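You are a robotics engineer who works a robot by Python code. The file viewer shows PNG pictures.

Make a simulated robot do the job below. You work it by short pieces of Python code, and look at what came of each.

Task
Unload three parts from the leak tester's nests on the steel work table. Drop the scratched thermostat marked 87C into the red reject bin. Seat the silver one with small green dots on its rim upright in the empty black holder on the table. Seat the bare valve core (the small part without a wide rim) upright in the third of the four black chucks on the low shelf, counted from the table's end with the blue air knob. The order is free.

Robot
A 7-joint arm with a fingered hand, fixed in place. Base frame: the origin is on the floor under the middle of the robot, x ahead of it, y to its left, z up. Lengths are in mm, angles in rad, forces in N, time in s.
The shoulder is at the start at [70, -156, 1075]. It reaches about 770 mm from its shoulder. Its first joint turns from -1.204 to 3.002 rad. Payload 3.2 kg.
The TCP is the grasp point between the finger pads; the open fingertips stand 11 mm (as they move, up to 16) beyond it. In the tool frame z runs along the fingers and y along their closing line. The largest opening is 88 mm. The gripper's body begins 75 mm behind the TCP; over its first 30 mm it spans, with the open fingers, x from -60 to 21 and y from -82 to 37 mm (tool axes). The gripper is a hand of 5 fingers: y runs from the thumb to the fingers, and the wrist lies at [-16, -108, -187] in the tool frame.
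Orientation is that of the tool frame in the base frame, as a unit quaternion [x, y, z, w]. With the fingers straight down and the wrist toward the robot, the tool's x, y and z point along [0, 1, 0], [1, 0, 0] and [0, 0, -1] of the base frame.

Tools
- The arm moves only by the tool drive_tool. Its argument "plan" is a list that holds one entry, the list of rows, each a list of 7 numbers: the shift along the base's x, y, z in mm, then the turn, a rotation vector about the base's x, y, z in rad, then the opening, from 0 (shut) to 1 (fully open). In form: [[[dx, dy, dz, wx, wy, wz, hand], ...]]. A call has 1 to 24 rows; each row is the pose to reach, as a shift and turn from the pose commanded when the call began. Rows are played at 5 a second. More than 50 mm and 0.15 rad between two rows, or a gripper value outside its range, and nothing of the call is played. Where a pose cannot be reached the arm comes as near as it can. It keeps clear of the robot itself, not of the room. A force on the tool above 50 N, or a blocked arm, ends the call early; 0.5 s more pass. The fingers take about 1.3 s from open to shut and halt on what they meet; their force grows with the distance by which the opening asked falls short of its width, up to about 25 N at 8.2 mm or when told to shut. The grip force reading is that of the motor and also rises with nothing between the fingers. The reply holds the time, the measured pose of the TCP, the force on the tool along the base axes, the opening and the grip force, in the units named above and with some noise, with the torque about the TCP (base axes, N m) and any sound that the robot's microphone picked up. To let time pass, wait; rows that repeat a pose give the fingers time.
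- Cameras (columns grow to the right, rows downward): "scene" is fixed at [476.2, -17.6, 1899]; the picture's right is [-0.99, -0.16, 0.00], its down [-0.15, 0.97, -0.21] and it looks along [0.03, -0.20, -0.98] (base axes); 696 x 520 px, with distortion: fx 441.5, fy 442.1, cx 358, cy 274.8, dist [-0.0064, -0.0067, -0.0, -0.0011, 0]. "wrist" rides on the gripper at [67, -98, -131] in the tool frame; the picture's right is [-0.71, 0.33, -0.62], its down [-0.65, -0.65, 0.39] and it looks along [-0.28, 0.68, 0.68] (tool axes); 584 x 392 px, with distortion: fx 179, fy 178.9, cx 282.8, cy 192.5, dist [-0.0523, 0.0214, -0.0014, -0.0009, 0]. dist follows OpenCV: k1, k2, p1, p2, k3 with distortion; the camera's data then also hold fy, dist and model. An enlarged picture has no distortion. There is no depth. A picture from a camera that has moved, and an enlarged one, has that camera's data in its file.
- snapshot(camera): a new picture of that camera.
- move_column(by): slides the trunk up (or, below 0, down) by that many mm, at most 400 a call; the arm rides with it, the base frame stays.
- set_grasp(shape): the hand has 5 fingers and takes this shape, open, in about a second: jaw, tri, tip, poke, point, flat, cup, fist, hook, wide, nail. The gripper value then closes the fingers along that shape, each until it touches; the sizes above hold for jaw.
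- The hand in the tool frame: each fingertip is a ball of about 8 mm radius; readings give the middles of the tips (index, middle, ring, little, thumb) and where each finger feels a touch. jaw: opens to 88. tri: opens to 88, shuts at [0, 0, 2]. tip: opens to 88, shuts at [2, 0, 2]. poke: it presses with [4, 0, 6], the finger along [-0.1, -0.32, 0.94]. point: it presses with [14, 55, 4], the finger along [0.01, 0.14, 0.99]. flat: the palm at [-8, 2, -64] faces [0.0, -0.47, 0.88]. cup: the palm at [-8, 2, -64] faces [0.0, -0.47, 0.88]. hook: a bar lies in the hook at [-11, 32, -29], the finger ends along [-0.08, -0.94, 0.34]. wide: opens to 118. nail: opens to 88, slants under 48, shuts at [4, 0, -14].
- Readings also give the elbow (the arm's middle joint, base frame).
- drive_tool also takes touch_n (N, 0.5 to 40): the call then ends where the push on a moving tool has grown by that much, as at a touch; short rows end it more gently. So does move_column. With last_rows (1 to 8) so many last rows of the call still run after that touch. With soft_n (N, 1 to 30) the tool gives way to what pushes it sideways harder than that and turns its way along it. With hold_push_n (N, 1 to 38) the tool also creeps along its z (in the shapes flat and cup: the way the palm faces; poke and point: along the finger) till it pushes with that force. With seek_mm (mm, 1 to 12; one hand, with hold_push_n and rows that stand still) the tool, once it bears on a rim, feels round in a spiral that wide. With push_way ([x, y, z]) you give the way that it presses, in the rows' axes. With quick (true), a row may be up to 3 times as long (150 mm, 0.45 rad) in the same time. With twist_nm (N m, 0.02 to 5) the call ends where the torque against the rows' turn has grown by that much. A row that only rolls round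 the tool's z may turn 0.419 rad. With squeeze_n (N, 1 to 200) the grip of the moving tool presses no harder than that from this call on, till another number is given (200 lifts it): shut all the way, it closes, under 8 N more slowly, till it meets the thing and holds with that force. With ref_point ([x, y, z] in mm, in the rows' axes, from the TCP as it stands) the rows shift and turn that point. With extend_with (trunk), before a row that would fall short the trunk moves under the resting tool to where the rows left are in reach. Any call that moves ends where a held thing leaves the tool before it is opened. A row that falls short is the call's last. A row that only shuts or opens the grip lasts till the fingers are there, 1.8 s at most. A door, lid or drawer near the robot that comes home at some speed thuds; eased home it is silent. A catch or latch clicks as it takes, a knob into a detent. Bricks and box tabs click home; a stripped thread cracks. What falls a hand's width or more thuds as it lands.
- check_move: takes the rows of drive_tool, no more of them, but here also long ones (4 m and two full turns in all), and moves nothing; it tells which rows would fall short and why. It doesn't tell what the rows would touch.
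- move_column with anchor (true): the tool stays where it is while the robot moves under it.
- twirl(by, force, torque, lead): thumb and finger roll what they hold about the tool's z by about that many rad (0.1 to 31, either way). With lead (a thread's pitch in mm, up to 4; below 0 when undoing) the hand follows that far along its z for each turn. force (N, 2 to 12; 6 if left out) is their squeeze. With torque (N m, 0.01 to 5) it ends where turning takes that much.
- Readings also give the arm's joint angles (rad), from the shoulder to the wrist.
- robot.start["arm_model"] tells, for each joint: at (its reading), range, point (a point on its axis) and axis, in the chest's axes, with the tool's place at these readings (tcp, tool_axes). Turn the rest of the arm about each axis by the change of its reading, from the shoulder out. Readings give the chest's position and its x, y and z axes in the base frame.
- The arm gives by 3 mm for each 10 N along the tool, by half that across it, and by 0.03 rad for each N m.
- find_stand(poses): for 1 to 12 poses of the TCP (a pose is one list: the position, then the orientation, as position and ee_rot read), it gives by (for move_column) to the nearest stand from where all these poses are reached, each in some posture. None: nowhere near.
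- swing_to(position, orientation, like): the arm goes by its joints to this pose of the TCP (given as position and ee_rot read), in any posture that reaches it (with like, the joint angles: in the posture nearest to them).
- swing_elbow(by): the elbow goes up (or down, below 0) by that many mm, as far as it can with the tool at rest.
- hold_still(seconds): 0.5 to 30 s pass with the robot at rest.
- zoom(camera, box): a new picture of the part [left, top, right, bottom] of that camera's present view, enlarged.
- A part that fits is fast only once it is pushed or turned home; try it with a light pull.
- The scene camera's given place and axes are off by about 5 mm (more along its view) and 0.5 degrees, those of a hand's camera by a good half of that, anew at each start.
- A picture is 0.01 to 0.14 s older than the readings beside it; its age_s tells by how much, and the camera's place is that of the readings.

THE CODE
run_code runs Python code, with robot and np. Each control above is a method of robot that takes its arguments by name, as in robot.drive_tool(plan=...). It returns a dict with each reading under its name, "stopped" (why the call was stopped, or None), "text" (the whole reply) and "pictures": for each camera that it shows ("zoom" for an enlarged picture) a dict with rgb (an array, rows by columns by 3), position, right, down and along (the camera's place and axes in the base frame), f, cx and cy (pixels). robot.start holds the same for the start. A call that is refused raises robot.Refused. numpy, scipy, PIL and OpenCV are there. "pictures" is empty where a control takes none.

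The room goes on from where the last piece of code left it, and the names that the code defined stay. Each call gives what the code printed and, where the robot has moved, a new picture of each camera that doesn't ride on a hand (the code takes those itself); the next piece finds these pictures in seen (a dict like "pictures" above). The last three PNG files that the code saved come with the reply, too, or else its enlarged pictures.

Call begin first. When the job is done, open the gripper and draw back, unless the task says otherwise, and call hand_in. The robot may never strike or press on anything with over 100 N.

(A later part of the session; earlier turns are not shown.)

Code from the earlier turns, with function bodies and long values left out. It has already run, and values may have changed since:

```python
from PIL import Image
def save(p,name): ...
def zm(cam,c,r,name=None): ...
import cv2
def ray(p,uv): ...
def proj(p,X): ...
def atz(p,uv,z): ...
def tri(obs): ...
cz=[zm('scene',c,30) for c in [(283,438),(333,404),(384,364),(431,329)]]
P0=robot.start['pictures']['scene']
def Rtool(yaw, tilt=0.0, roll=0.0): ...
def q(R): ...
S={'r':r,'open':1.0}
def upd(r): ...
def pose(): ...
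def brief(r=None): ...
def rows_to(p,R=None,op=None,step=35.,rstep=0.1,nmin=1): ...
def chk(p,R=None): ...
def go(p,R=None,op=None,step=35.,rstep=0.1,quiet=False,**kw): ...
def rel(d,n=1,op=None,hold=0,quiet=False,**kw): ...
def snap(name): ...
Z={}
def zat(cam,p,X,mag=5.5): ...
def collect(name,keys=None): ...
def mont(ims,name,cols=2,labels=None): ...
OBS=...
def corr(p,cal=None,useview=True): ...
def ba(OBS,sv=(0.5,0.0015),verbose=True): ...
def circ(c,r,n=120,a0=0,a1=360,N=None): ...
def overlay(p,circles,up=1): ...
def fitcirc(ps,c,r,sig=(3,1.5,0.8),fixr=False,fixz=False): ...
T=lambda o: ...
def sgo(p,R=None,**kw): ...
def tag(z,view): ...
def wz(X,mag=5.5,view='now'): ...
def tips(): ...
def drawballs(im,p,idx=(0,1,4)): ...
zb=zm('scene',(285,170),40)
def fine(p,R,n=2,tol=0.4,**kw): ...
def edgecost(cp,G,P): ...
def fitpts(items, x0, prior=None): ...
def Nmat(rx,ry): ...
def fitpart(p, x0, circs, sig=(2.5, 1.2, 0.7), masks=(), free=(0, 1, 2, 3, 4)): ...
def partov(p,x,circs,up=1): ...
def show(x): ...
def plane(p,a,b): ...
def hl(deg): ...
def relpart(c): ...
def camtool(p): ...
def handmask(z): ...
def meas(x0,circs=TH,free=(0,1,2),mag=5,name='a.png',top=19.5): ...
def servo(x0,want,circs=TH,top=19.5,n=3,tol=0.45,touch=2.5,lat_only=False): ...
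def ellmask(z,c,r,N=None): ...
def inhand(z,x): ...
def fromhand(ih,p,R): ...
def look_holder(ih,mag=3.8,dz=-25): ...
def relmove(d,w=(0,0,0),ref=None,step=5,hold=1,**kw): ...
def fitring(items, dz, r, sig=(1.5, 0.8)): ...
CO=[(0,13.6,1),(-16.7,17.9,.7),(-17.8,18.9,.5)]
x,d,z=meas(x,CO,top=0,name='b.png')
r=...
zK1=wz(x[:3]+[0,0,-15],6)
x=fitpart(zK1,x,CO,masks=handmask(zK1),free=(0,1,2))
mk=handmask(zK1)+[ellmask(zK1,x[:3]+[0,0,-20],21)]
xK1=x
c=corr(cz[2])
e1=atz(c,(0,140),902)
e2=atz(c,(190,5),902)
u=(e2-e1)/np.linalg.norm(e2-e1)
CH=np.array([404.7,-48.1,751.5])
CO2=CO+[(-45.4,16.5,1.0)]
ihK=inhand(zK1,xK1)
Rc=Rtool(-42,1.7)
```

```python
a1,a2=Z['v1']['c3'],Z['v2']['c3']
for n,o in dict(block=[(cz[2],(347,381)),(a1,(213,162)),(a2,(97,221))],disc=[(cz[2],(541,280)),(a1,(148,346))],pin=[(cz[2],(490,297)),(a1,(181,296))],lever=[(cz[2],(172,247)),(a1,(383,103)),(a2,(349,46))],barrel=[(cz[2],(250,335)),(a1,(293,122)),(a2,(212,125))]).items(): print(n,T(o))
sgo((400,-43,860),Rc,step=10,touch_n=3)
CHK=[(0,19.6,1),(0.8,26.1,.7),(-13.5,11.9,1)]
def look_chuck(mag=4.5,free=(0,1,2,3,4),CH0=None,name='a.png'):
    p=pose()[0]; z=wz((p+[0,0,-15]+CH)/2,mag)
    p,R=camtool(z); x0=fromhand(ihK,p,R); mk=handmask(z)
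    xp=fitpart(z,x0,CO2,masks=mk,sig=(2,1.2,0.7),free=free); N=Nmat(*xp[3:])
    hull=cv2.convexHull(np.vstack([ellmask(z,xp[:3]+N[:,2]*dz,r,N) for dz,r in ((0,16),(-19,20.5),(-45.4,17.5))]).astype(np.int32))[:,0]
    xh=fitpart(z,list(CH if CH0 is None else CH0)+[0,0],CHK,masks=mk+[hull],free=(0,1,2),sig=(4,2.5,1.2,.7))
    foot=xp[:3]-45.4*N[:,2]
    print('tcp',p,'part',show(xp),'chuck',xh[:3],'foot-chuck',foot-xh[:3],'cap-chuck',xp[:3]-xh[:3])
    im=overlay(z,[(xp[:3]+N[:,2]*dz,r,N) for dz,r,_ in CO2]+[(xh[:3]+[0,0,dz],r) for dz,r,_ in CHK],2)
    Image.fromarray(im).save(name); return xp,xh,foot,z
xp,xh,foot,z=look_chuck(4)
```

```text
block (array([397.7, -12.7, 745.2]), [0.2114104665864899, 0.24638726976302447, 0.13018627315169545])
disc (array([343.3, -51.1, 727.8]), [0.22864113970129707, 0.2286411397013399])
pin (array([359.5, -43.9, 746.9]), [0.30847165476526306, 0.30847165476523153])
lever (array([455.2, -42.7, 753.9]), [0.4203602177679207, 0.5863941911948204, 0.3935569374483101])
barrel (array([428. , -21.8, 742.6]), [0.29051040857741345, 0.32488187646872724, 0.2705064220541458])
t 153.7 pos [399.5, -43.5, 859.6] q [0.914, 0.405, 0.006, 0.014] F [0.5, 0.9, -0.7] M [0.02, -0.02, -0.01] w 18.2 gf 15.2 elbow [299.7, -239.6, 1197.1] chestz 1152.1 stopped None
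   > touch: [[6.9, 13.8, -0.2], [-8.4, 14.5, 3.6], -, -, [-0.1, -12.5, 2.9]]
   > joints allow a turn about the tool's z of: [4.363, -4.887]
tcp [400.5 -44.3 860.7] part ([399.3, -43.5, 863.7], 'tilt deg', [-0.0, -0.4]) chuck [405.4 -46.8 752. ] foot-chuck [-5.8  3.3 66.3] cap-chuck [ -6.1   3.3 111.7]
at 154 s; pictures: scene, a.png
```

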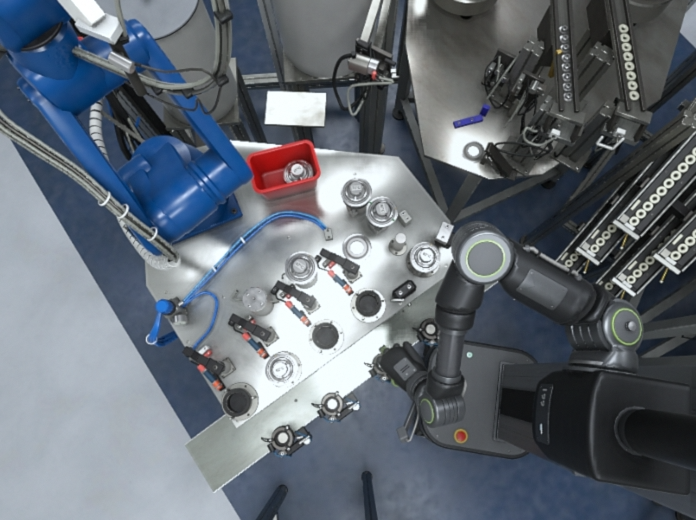

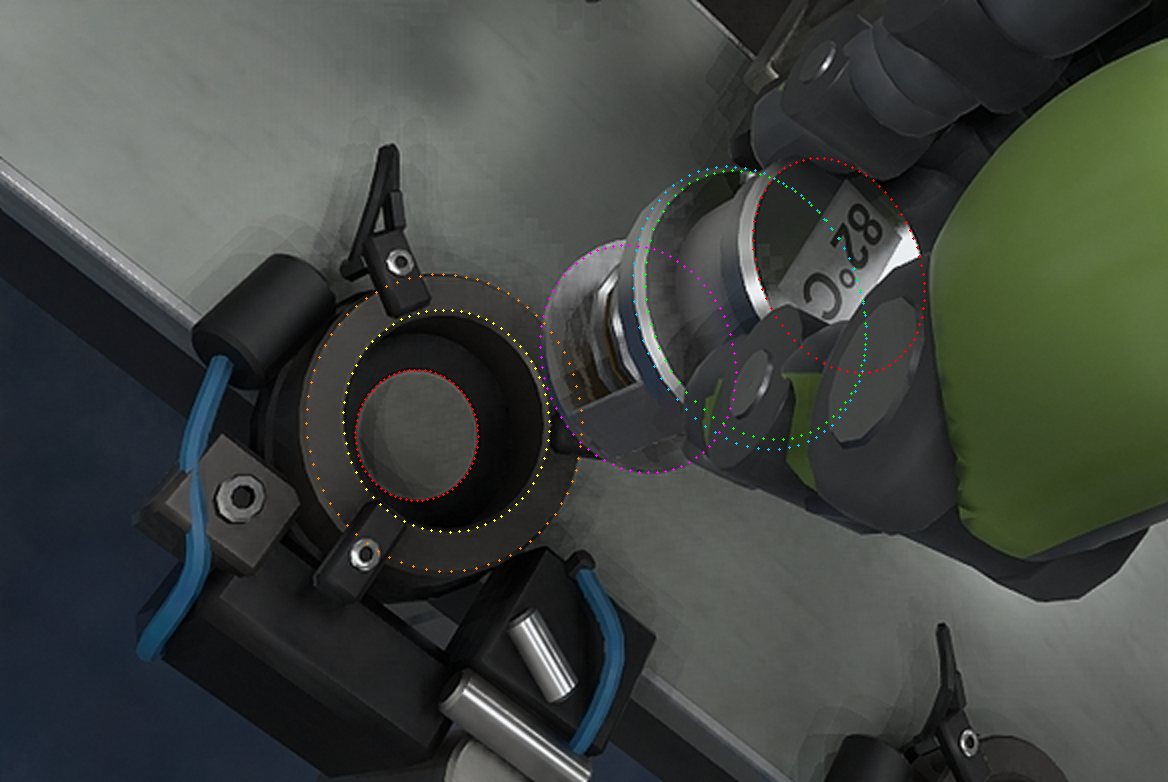

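```python
r=relmove(xh[:3]+[0,0,30]-foot,step=5,touch_n=2.5)
xp,xh,foot,z=look_chuck(4.5)
if not r['stopped']:
    r=relmove(xh[:3]+[0,0,10]-foot,step=3,touch_n=2)
    xp,xh,foot,z=look_chuck(5)
zs_=zat('scene',P0,CH+[0,0,20],6); zs_['cam']='scene'; zs_['view']='scene'
Image.fromarray(overlay(zs_,[(CH,19.6),(CH+[0,0,.8],26.1),(CH+[0,0,55.4],13.6),(CH+[0,0,37.6],18.9)],2)).save('b.png')
```

```text
t 155.7 pos [404.7, -46.9, 823.1] q [0.914, 0.405, 0.006, 0.014] F [0.0, 0.0, -1.0] M [-0.03, 0.02, -0.03] w 18.8 gf 10.8 elbow [305.6, -234.7, 1179.4] chestz 1152.1 stopped None
   > touch: [[6.5, 12.9, 0.1], [-6.4, 13.7, 2.9], -, -, [-0.5, -14.1, 3.2]]
   > joints allow a turn about the tool's z of: [4.363, -4.887]
tcp [407.2 -47.4 823.8] part ([405.1, -45.4, 827.5], 'tilt deg', [-0.7, -1.3]) chuck [406.4 -47.1 750.4] foot-chuck [-0.2  1.1 31.7] cap-chuck [-1.3  1.7 77.1]
t 157.6 pos [404.5, -49.4, 800.9] q [0.914, 0.405, 0.006, 0.014] F [0.4, 0.3, 0.0] M [0.01, -0.01, 0.0] w 19.2 gf 10.6 elbow [308.0, -223.1, 1168.4] chestz 1152.1 stopped None
   > touch: [[7.5, 13.4, 0.2], [-7.4, 14.1, 3.5], -, -, [0.1, -12.7, 2.8]]
   > joints allow a turn about the tool's z of: [4.363, -4.887]
tcp [406.  -49.8 802.3] part ([404.0, -47.1, 807.2], 'tilt deg', [-1.0, -1.2]) chuck [405.3 -48.2 751.9] foot-chuck [-0.4  0.3  9.9] cap-chuck [-1.3  1.1 55.3]
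at 158 s; pictures: scene, a.png, b.png
```

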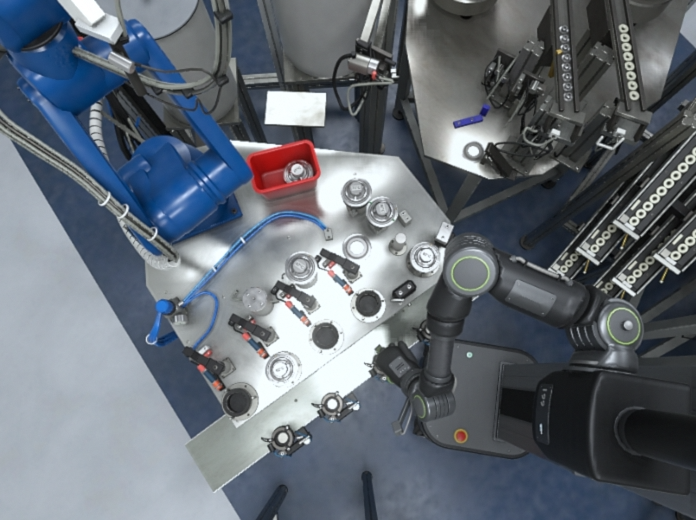

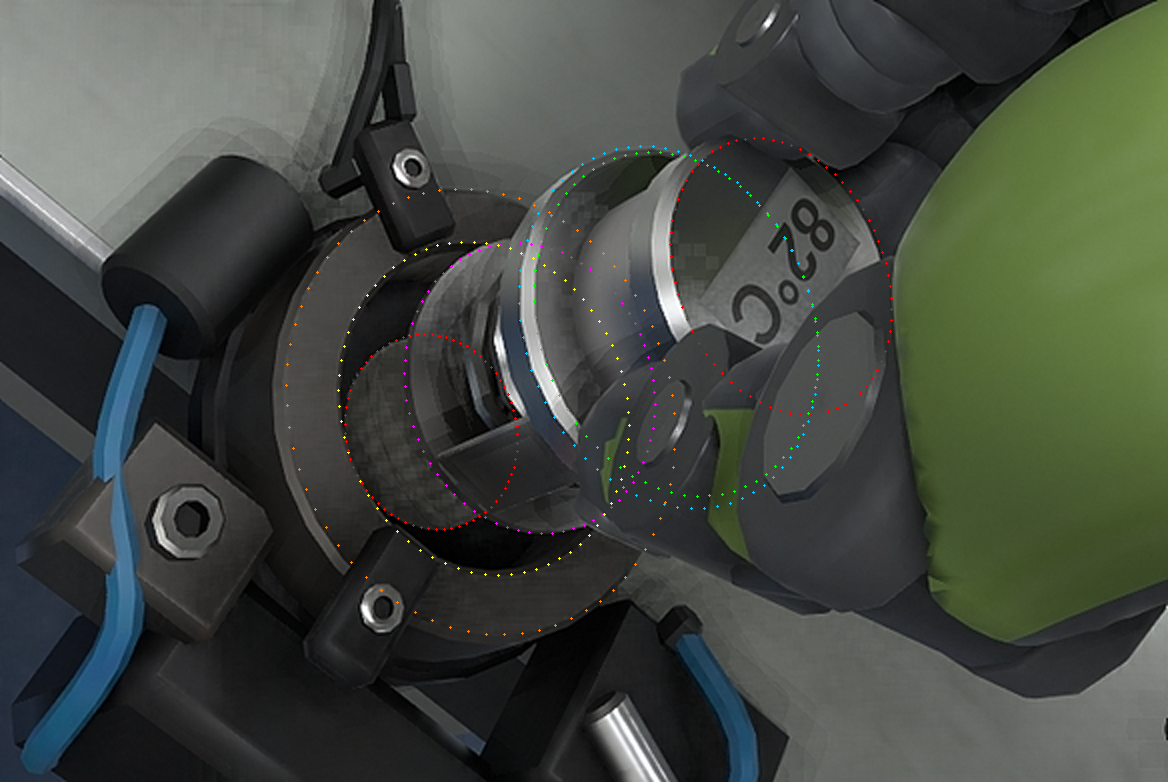

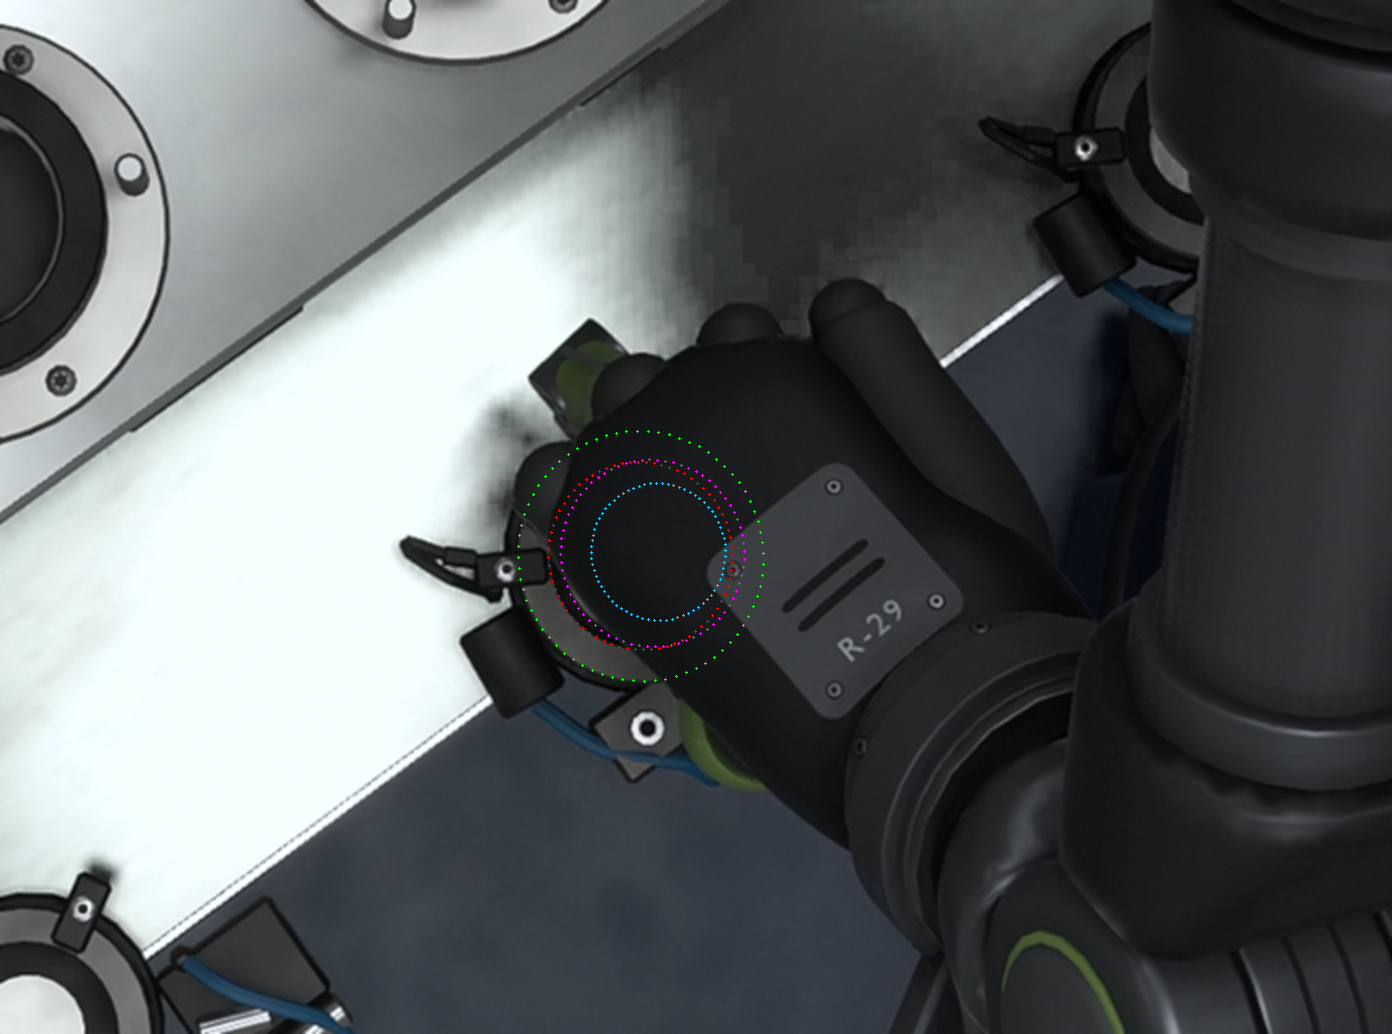

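```python
ihK=inhand(z,xp)
r=relmove((0.5,-0.4,-14),step=1.5,touch_n=1.8)
xp,xh,foot,z=look_chuck(5.5,name='b.png')
if not r['stopped']:
    r=relmove((0,0,-13),step=0.8,touch_n=1.8)
    r=upd(robot.hold_still(seconds=0.6)); brief()
    xp,xh,foot,z=look_chuck(5.5)
```

```text
t 160.3 pos [405.9, -48.2, 787.6] q [0.914, 0.405, 0.006, 0.014] F [0.5, -1.1, -0.2] M [0.0, 0.01, -0.02] w 18.5 gf 10.8 elbow [310.8, -223.1, 1160.1] chestz 1152.1 stopped None
   > touch: [[7.0, 13.2, 0.2], [-8.1, 14.6, 3.0], -, -, [-1.6, -13.3, 3.1]]
   > joints allow a turn about the tool's z of: [4.363, -4.887]
tcp [406.3 -50.  788.7] part ([404.1, -47.7, 793.8], 'tilt deg', [-0.1, -0.8]) chuck [405.  -47.6 752.6] foot-chuck [-0.3 -0.2 -4.2] cap-chuck [-0.9 -0.1 41.2]
t 163.3 pos [405.5, -46.5, 780.2] q [0.914, 0.406, 0.007, 0.013] F [0.2, -1.0, 0.5] M [0.0, 0.03, 0.0] w 19.5 gf 12.4 elbow [311.9, -221.9, 1155.1] chestz 1152.0 stopped stopped in row 12: the force on the tool changed by as much as was asked; the commanded pose now lies on the row's line, as far along as the tool got
   > touch: [[7.3, 14.2, 0.4], [-6.1, 14.8, 3.0], -, -, [-0.1, -12.7, 2.9]]
   > joints allow a turn about the tool's z of: [4.363, -4.887]
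   > stopped in row 12: the force on the tool changed by as much as was asked; the commanded pose now lies on the row's line, as far along as the tool got
t 163.9 pos [405.9, -49.1, 780.3] q [0.914, 0.406, 0.007, 0.015] F [0.0, 0.1, -1.3] M [0.02, 0.04, 0.0] w 19.8 gf 10.4 elbow [311.9, -221.9, 1155.1] chestz 1152.1 stopped None
   > mean force: [-0.28, 0.04, -0.54]
   > touch: [[7.0, 14.3, 0.6], [-8.3, 14.0, 2.7], -, -, [0.5, -13.9, 3.1]]
tcp [405.6 -48.6 781.6] part ([404.5, -46.7, 785.9], 'tilt deg', [-0.2, -0.1]) chuck [403.6 -45.4 750.7] foot-chuck [  0.9  -1.5 -10.3] cap-chuck [ 0.9 -1.3 35.1]
at 164 s; pictures: scene, b.png, a.png
```

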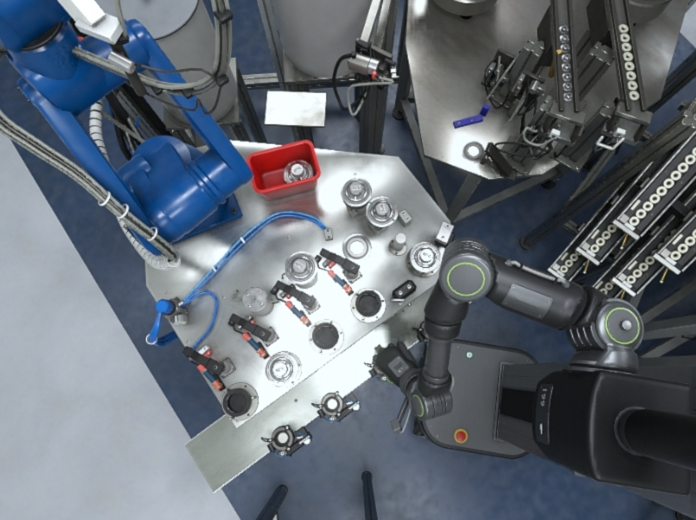

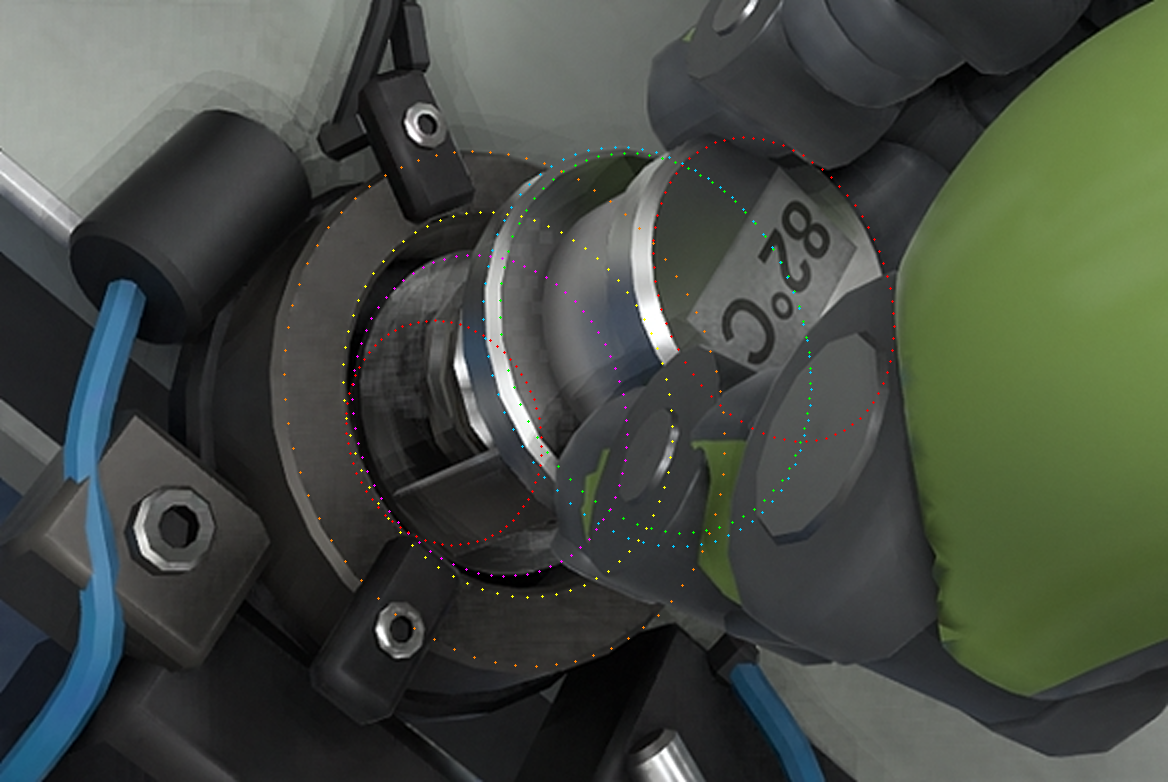

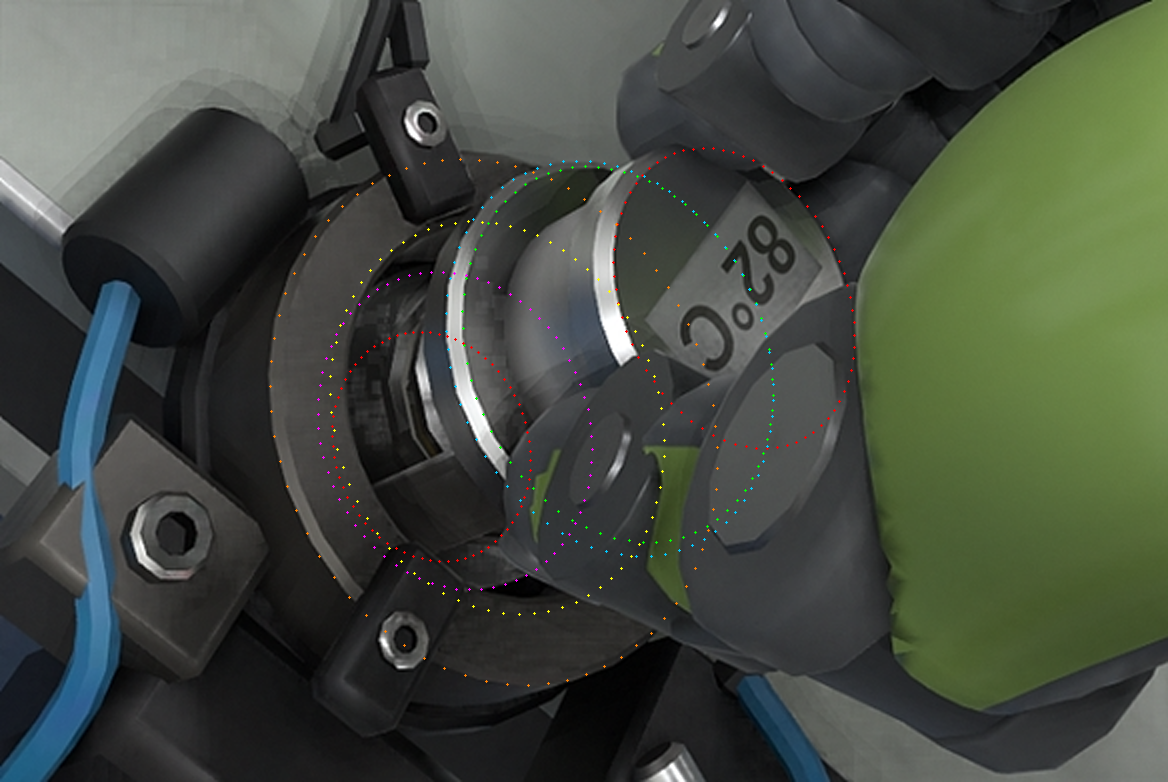

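```python
for i in range(4):
    r=relmove((0,0,-0.8),step=0.8,hold=3,touch_n=4)
    f=r.get('mean force',r['ft_force'])
    if r['stopped'] or f[2]>1.8: break
xp,xh,foot,z=look_chuck(5.5)
```

```text
t 164.8 pos [406.3, -48.7, 780.0] q [0.914, 0.406, 0.006, 0.015] F [0.1, -0.1, 0.0] M [0.03, 0.0, 0.01] w 19.9 gf 10.7 elbow [311.9, -221.9, 1155.1] chestz 1152.1 stopped None
   > mean force: [-0.33, -0.2, 0.43]
   > touch: [[6.6, 14.5, -1.1], [-8.0, 14.1, 3.1], -, -, [-0.3, -13.3, 3.2]]
   > joints allow a turn about the tool's z of: [4.363, -4.887]
t 166.1 pos [404.5, -47.2, 779.6] q [0.914, 0.406, 0.005, 0.015] F [-0.6, 1.2, 2.2] M [0.02, 0.07, -0.02] w 23.5 gf 14.8 elbow [310.5, -218.6, 1156.7] chestz 1152.1 stopped None
   > mean force: [0.45, 0.1, 2.58]
   > touch: [[7.7, 14.3, 2.9], [-7.9, 16.1, 2.5], -, -, [-1.1, -11.7, 2.4]]
   > joints allow a turn about the tool's z of: [4.363, -4.887]
tcp [406.4 -48.4 780.4] part ([405.3, -44.1, 787.6], 'tilt deg', [-2.2, -0.2]) chuck [404.7 -46.  750.7] foot-chuck [ 0.7  0.1 -8.4] cap-chuck [ 0.6  1.9 37. ]
at 166 s; pictures: scene, a.png
```

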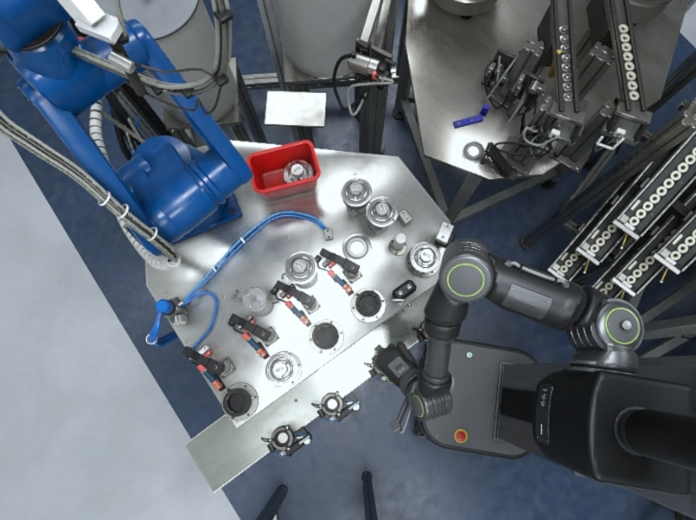

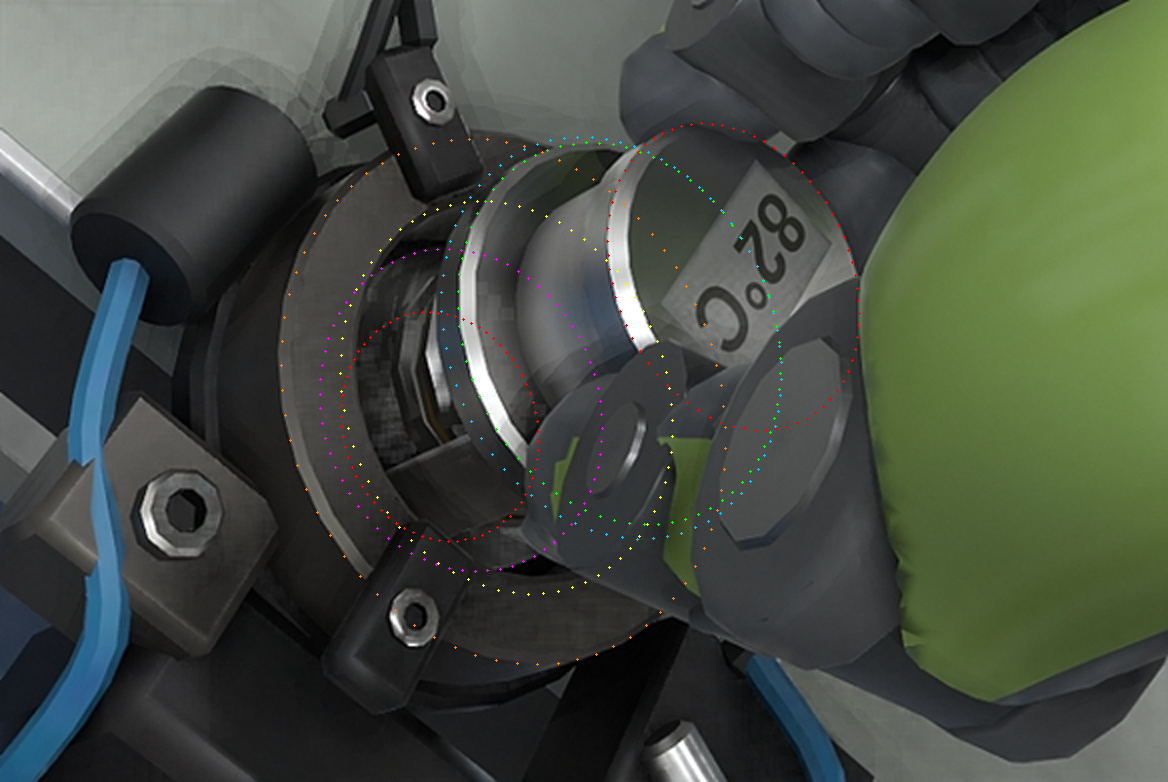

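```python
relmove((0,0,0.6),hold=1)
rel((0,0,0),op=0.30,hold=1,quiet=True)
rel((0,0,0),op=0.42,hold=2)
relmove((0,0,25),step=4)
sgo((402,-45,860),Rc,step=12)
upd(robot.hold_still(seconds=0.5))
zf1=wz(CH+[0,0,15],6,view='f1')
sgo((385,-28,960),Rc,step=15)
sgo((330,20,1040),Rc,step=20)
upd(robot.hold_still(seconds=0.5))
zf2=zat('scene',P0,CH+[0,0,20],6); zf2['cam']='scene'; zf2['view']='scene'
mont([zf1['rgb'],zf2['rgb']],'a.png')
```

```text
t 166.7 pos [404.4, -47.6, 780.0] q [0.914, 0.404, 0.006, 0.014] F [-1.4, 1.4, -0.8] M [-0.01, 0.07, -0.01] w 23.5 gf 15.1 elbow [310.9, -217.6, 1157.0] chestz 1152.0 stopped None
   > touch: [[6.5, 14.7, 2.1], [-7.9, 15.5, 3.1], -, -, [-2.1, -12.6, 0.9]]
   > joints allow a turn about the tool's z of: [4.363, -4.887]
t 168.7 pos [404.6, -47.6, 779.7] q [0.914, 0.406, 0.006, 0.015] F [0.0, -0.7, 0.5] M [-0.01, -0.02, -0.04] w 35.6 gf 0.1 elbow [310.0, -217.0, 1156.0] chestz 1152.1 stopped None
   > mean force: [-0.13, 0.09, 0.1]
   > joints allow a turn about the tool's z of: [4.363, -4.887]
t 170.3 pos [405.7, -47.9, 806.0] q [0.914, 0.406, 0.003, 0.013] F [0.4, -0.7, 0.2] M [0.01, 0.0, -0.02] w 35.1 gf 0.1 elbow [312.2, -225.6, 1172.8] chestz 1152.1 stopped None
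   > joints allow a turn about the tool's z of: [4.363, -4.887]
t 171.7 pos [402.7, -46.7, 857.6] q [0.913, 0.407, 0.006, 0.013] F [-0.2, -1.0, 0.1] M [-0.02, 0.01, 0.02] w 35.1 gf 0.0 elbow [298.5, -242.3, 1201.9] chestz 1152.1 stopped None
   > joints allow a turn about the tool's z of: [4.363, -4.887]
t 174.4 pos [383.6, -26.8, 960.5] q [0.913, 0.407, 0.006, 0.013] F [-0.1, 0.4, -0.9] M [-0.01, 0.02, -0.04] w 35.1 gf 0.0 elbow [280.7, -249.6, 1251.2] chestz 1151.6 stopped None
   > joints allow a turn about the tool's z of: [4.363, -1.745]
t 176.2 pos [332.0, 19.1, 1040.3] q [0.913, 0.409, 0.005, 0.012] F [-0.3, 0.5, -0.3] M [0.01, -0.04, -0.02] w 35.1 gf 0.0 elbow [248.2, -202.4, 1321.3] chestz 1152.9 stopped None
   > joints allow a turn about the tool's z of: [4.189, -0.698]
at 177 s; pictures: scene, a.png
```

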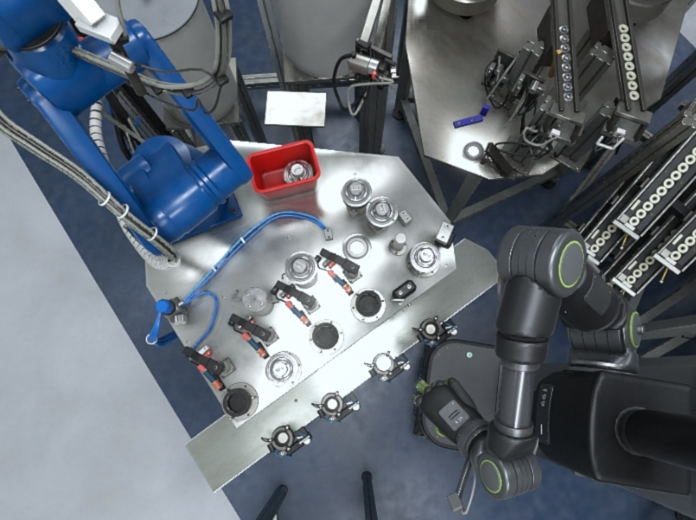

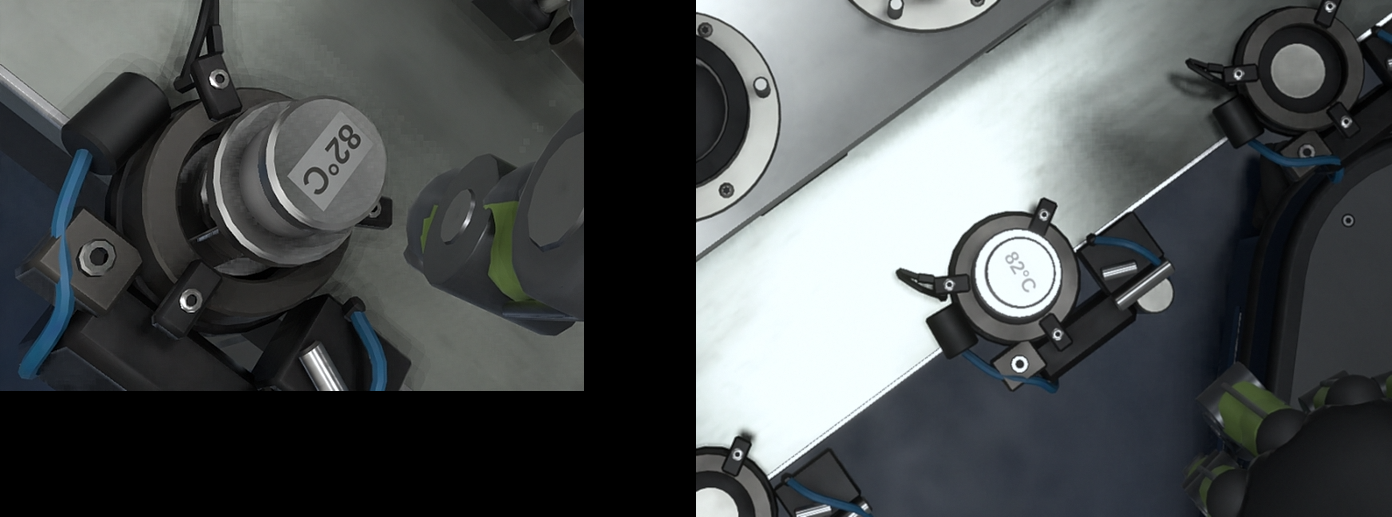

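```python
rel((0,0,0),op=1.0,hold=2)
O2=dict(OBS)
O2['c3s1']=OBS['c3s1']+[(zf1,(219,78)),(zf2,(253,285))]
O2['c3s2']=OBS['c3s2']+[(zf1,(375,211)),(zf2,(348,214))]
O2['c3s3']=OBS['c3s3']+[(zf1,(191,300)),(zf2,(361,334))]
O2['c3blk']=[(cz[2],(347,381)),(a1,(213,162)),(a2,(97,221)),(zf1,(95,257)),(zf2,(324,364))]
CAL,PT2=ba(O2,sv=(1.0,0.003),verbose=False)
cc=(PT2['c3s1']+PT2['c3s2']+PT2['c3s3'])/3
top=fitcirc([zf1,zf2],(404.7,-48,785),13.6,sig=(2,1,.7)); sh_=fitcirc([zf1,zf2],top[:3]+[0,0,-16.7],17.9,sig=(1,.7),fixr=True)
print('screw centre',cc,'cap',top,'shoulder',sh_,'floor',cc[2]-18.0,'cap over floor',top[2]-cc[2]+18)
mont([overlay(p,[(top[:3],top[3]),(sh_[:3],17.9)]) for p in (zf1,zf2)],'a.png')
z1=robot.zoom(camera='scene',box=[260,150,470,330])['pictures']['zoom']; z2=robot.zoom(camera='scene',box=[190,280,460,480])['pictures']['zoom']
mont([np.array(Image.open('z1.png')),z1['rgb'],np.array(Image.open('z2.png')),z2['rgb']],'b.png')
zb2=zm('scene',(285,170),40); zh2=zm('scene',(372,205),30)
mont([zb['rgb'],zb2['rgb'],zh2['rgb']],'c.png')
```

```text
t 178.1 pos [331.6, 18.9, 1040.3] q [0.913, 0.409, 0.005, 0.012] F [0.5, -0.1, 0.6] M [0.04, 0.0, 0.03] w 88.0 gf 0.1 elbow [248.2, -202.4, 1321.3] chestz 1152.9 stopped None
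   > mean force: [0.24, -0.13, -0.28]
   > joints allow a turn about the tool's z of: [4.189, -0.698]
screw centre [405.5 -47.4 756.5] cap [406.  -48.4 784.2  14.3] shoulder [406.  -49.1 764.9  17.9] floor 738.524162018059 cap over floor 45.67748149849501
at 178 s; pictures: scene, a.png, b.png, c.png
```

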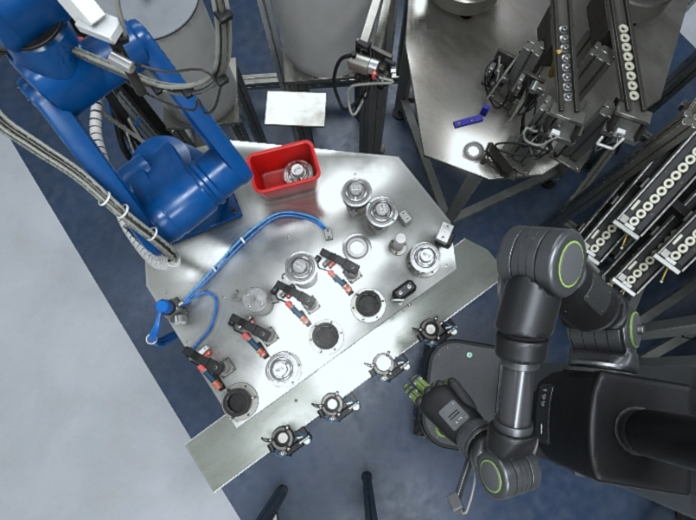

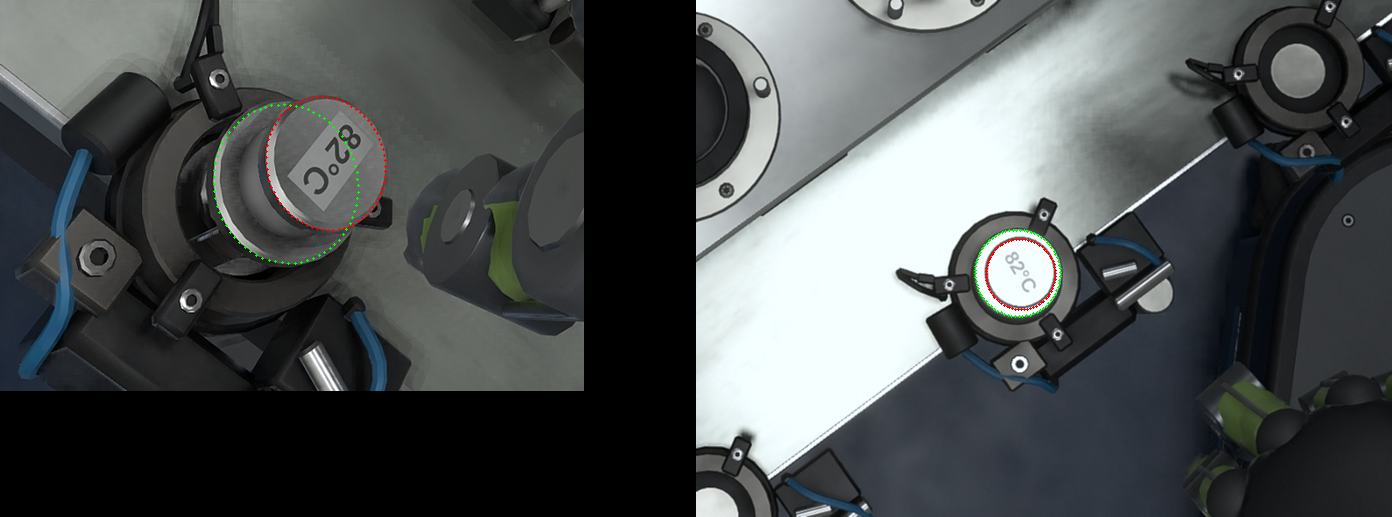

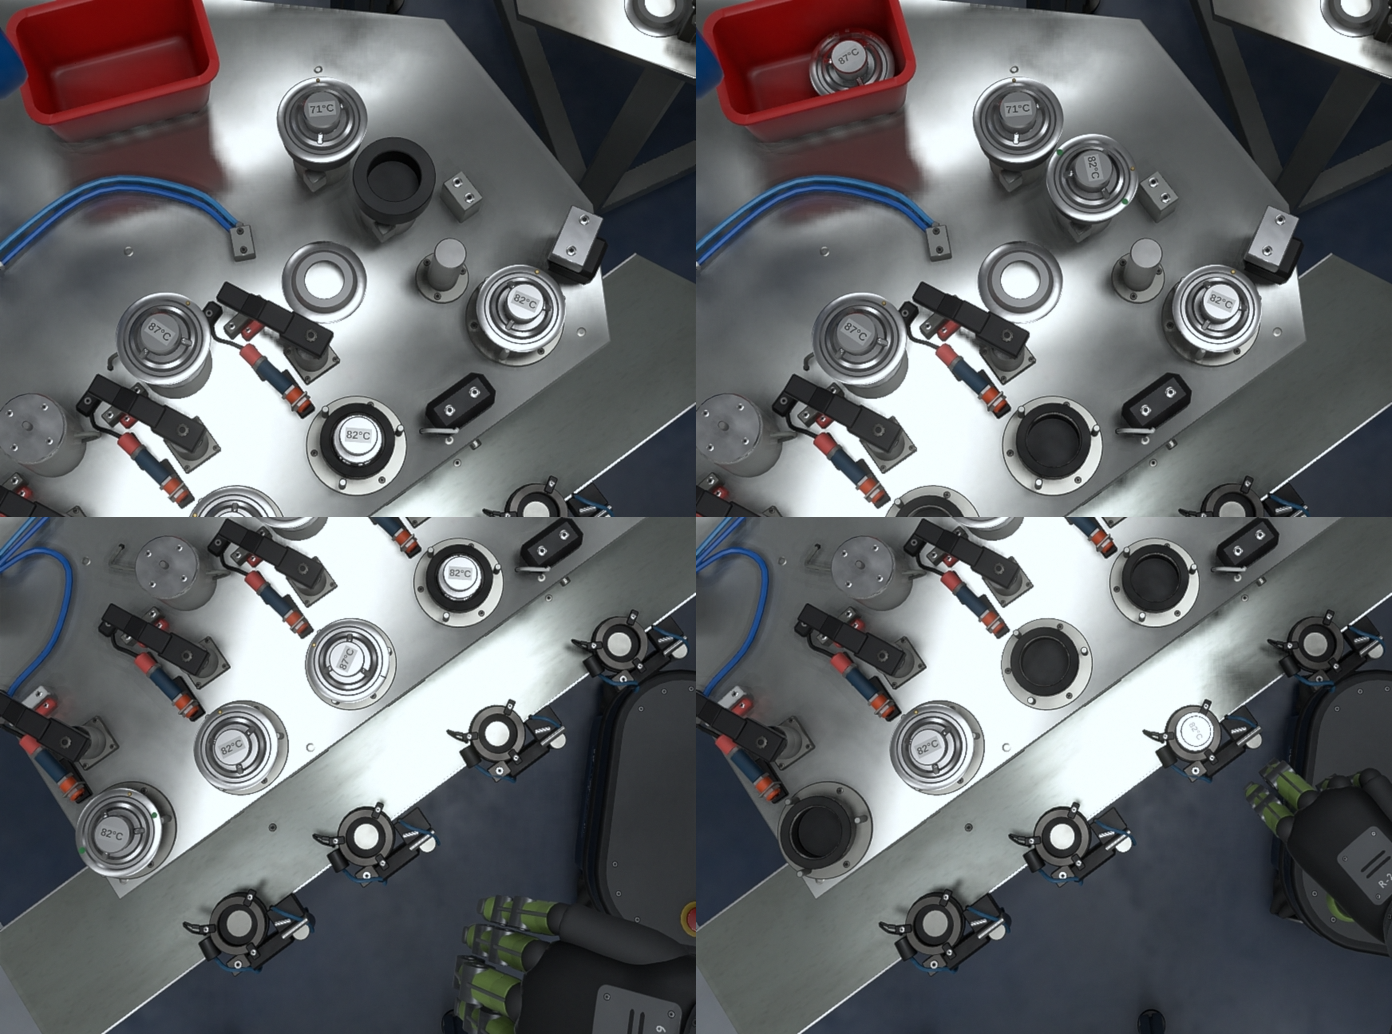

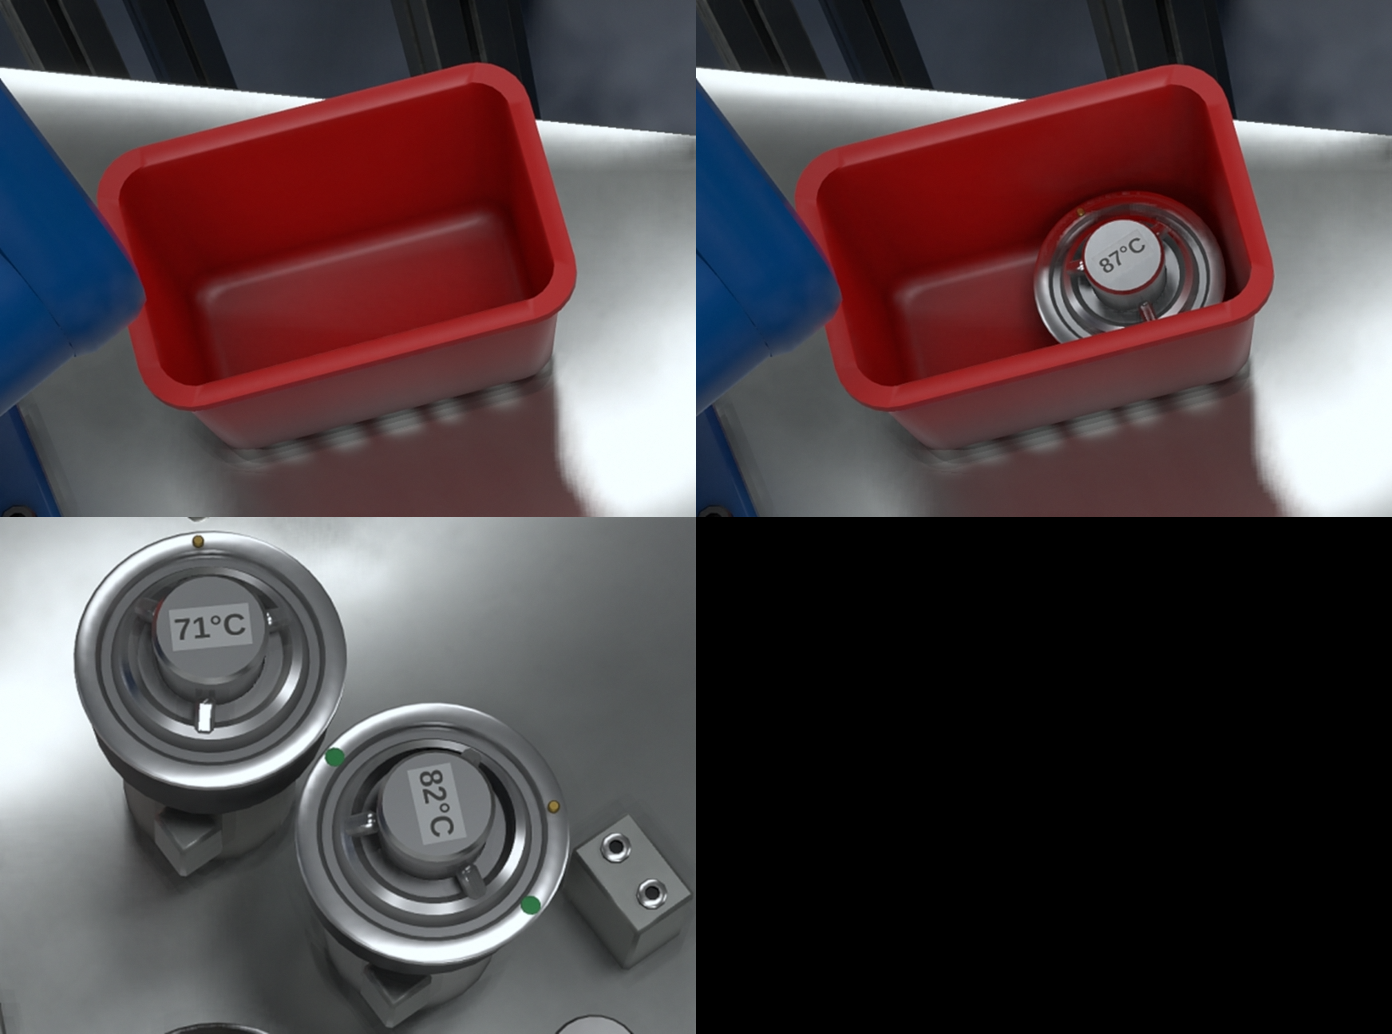

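Request:
hand_in()

```text
Handed in.
```

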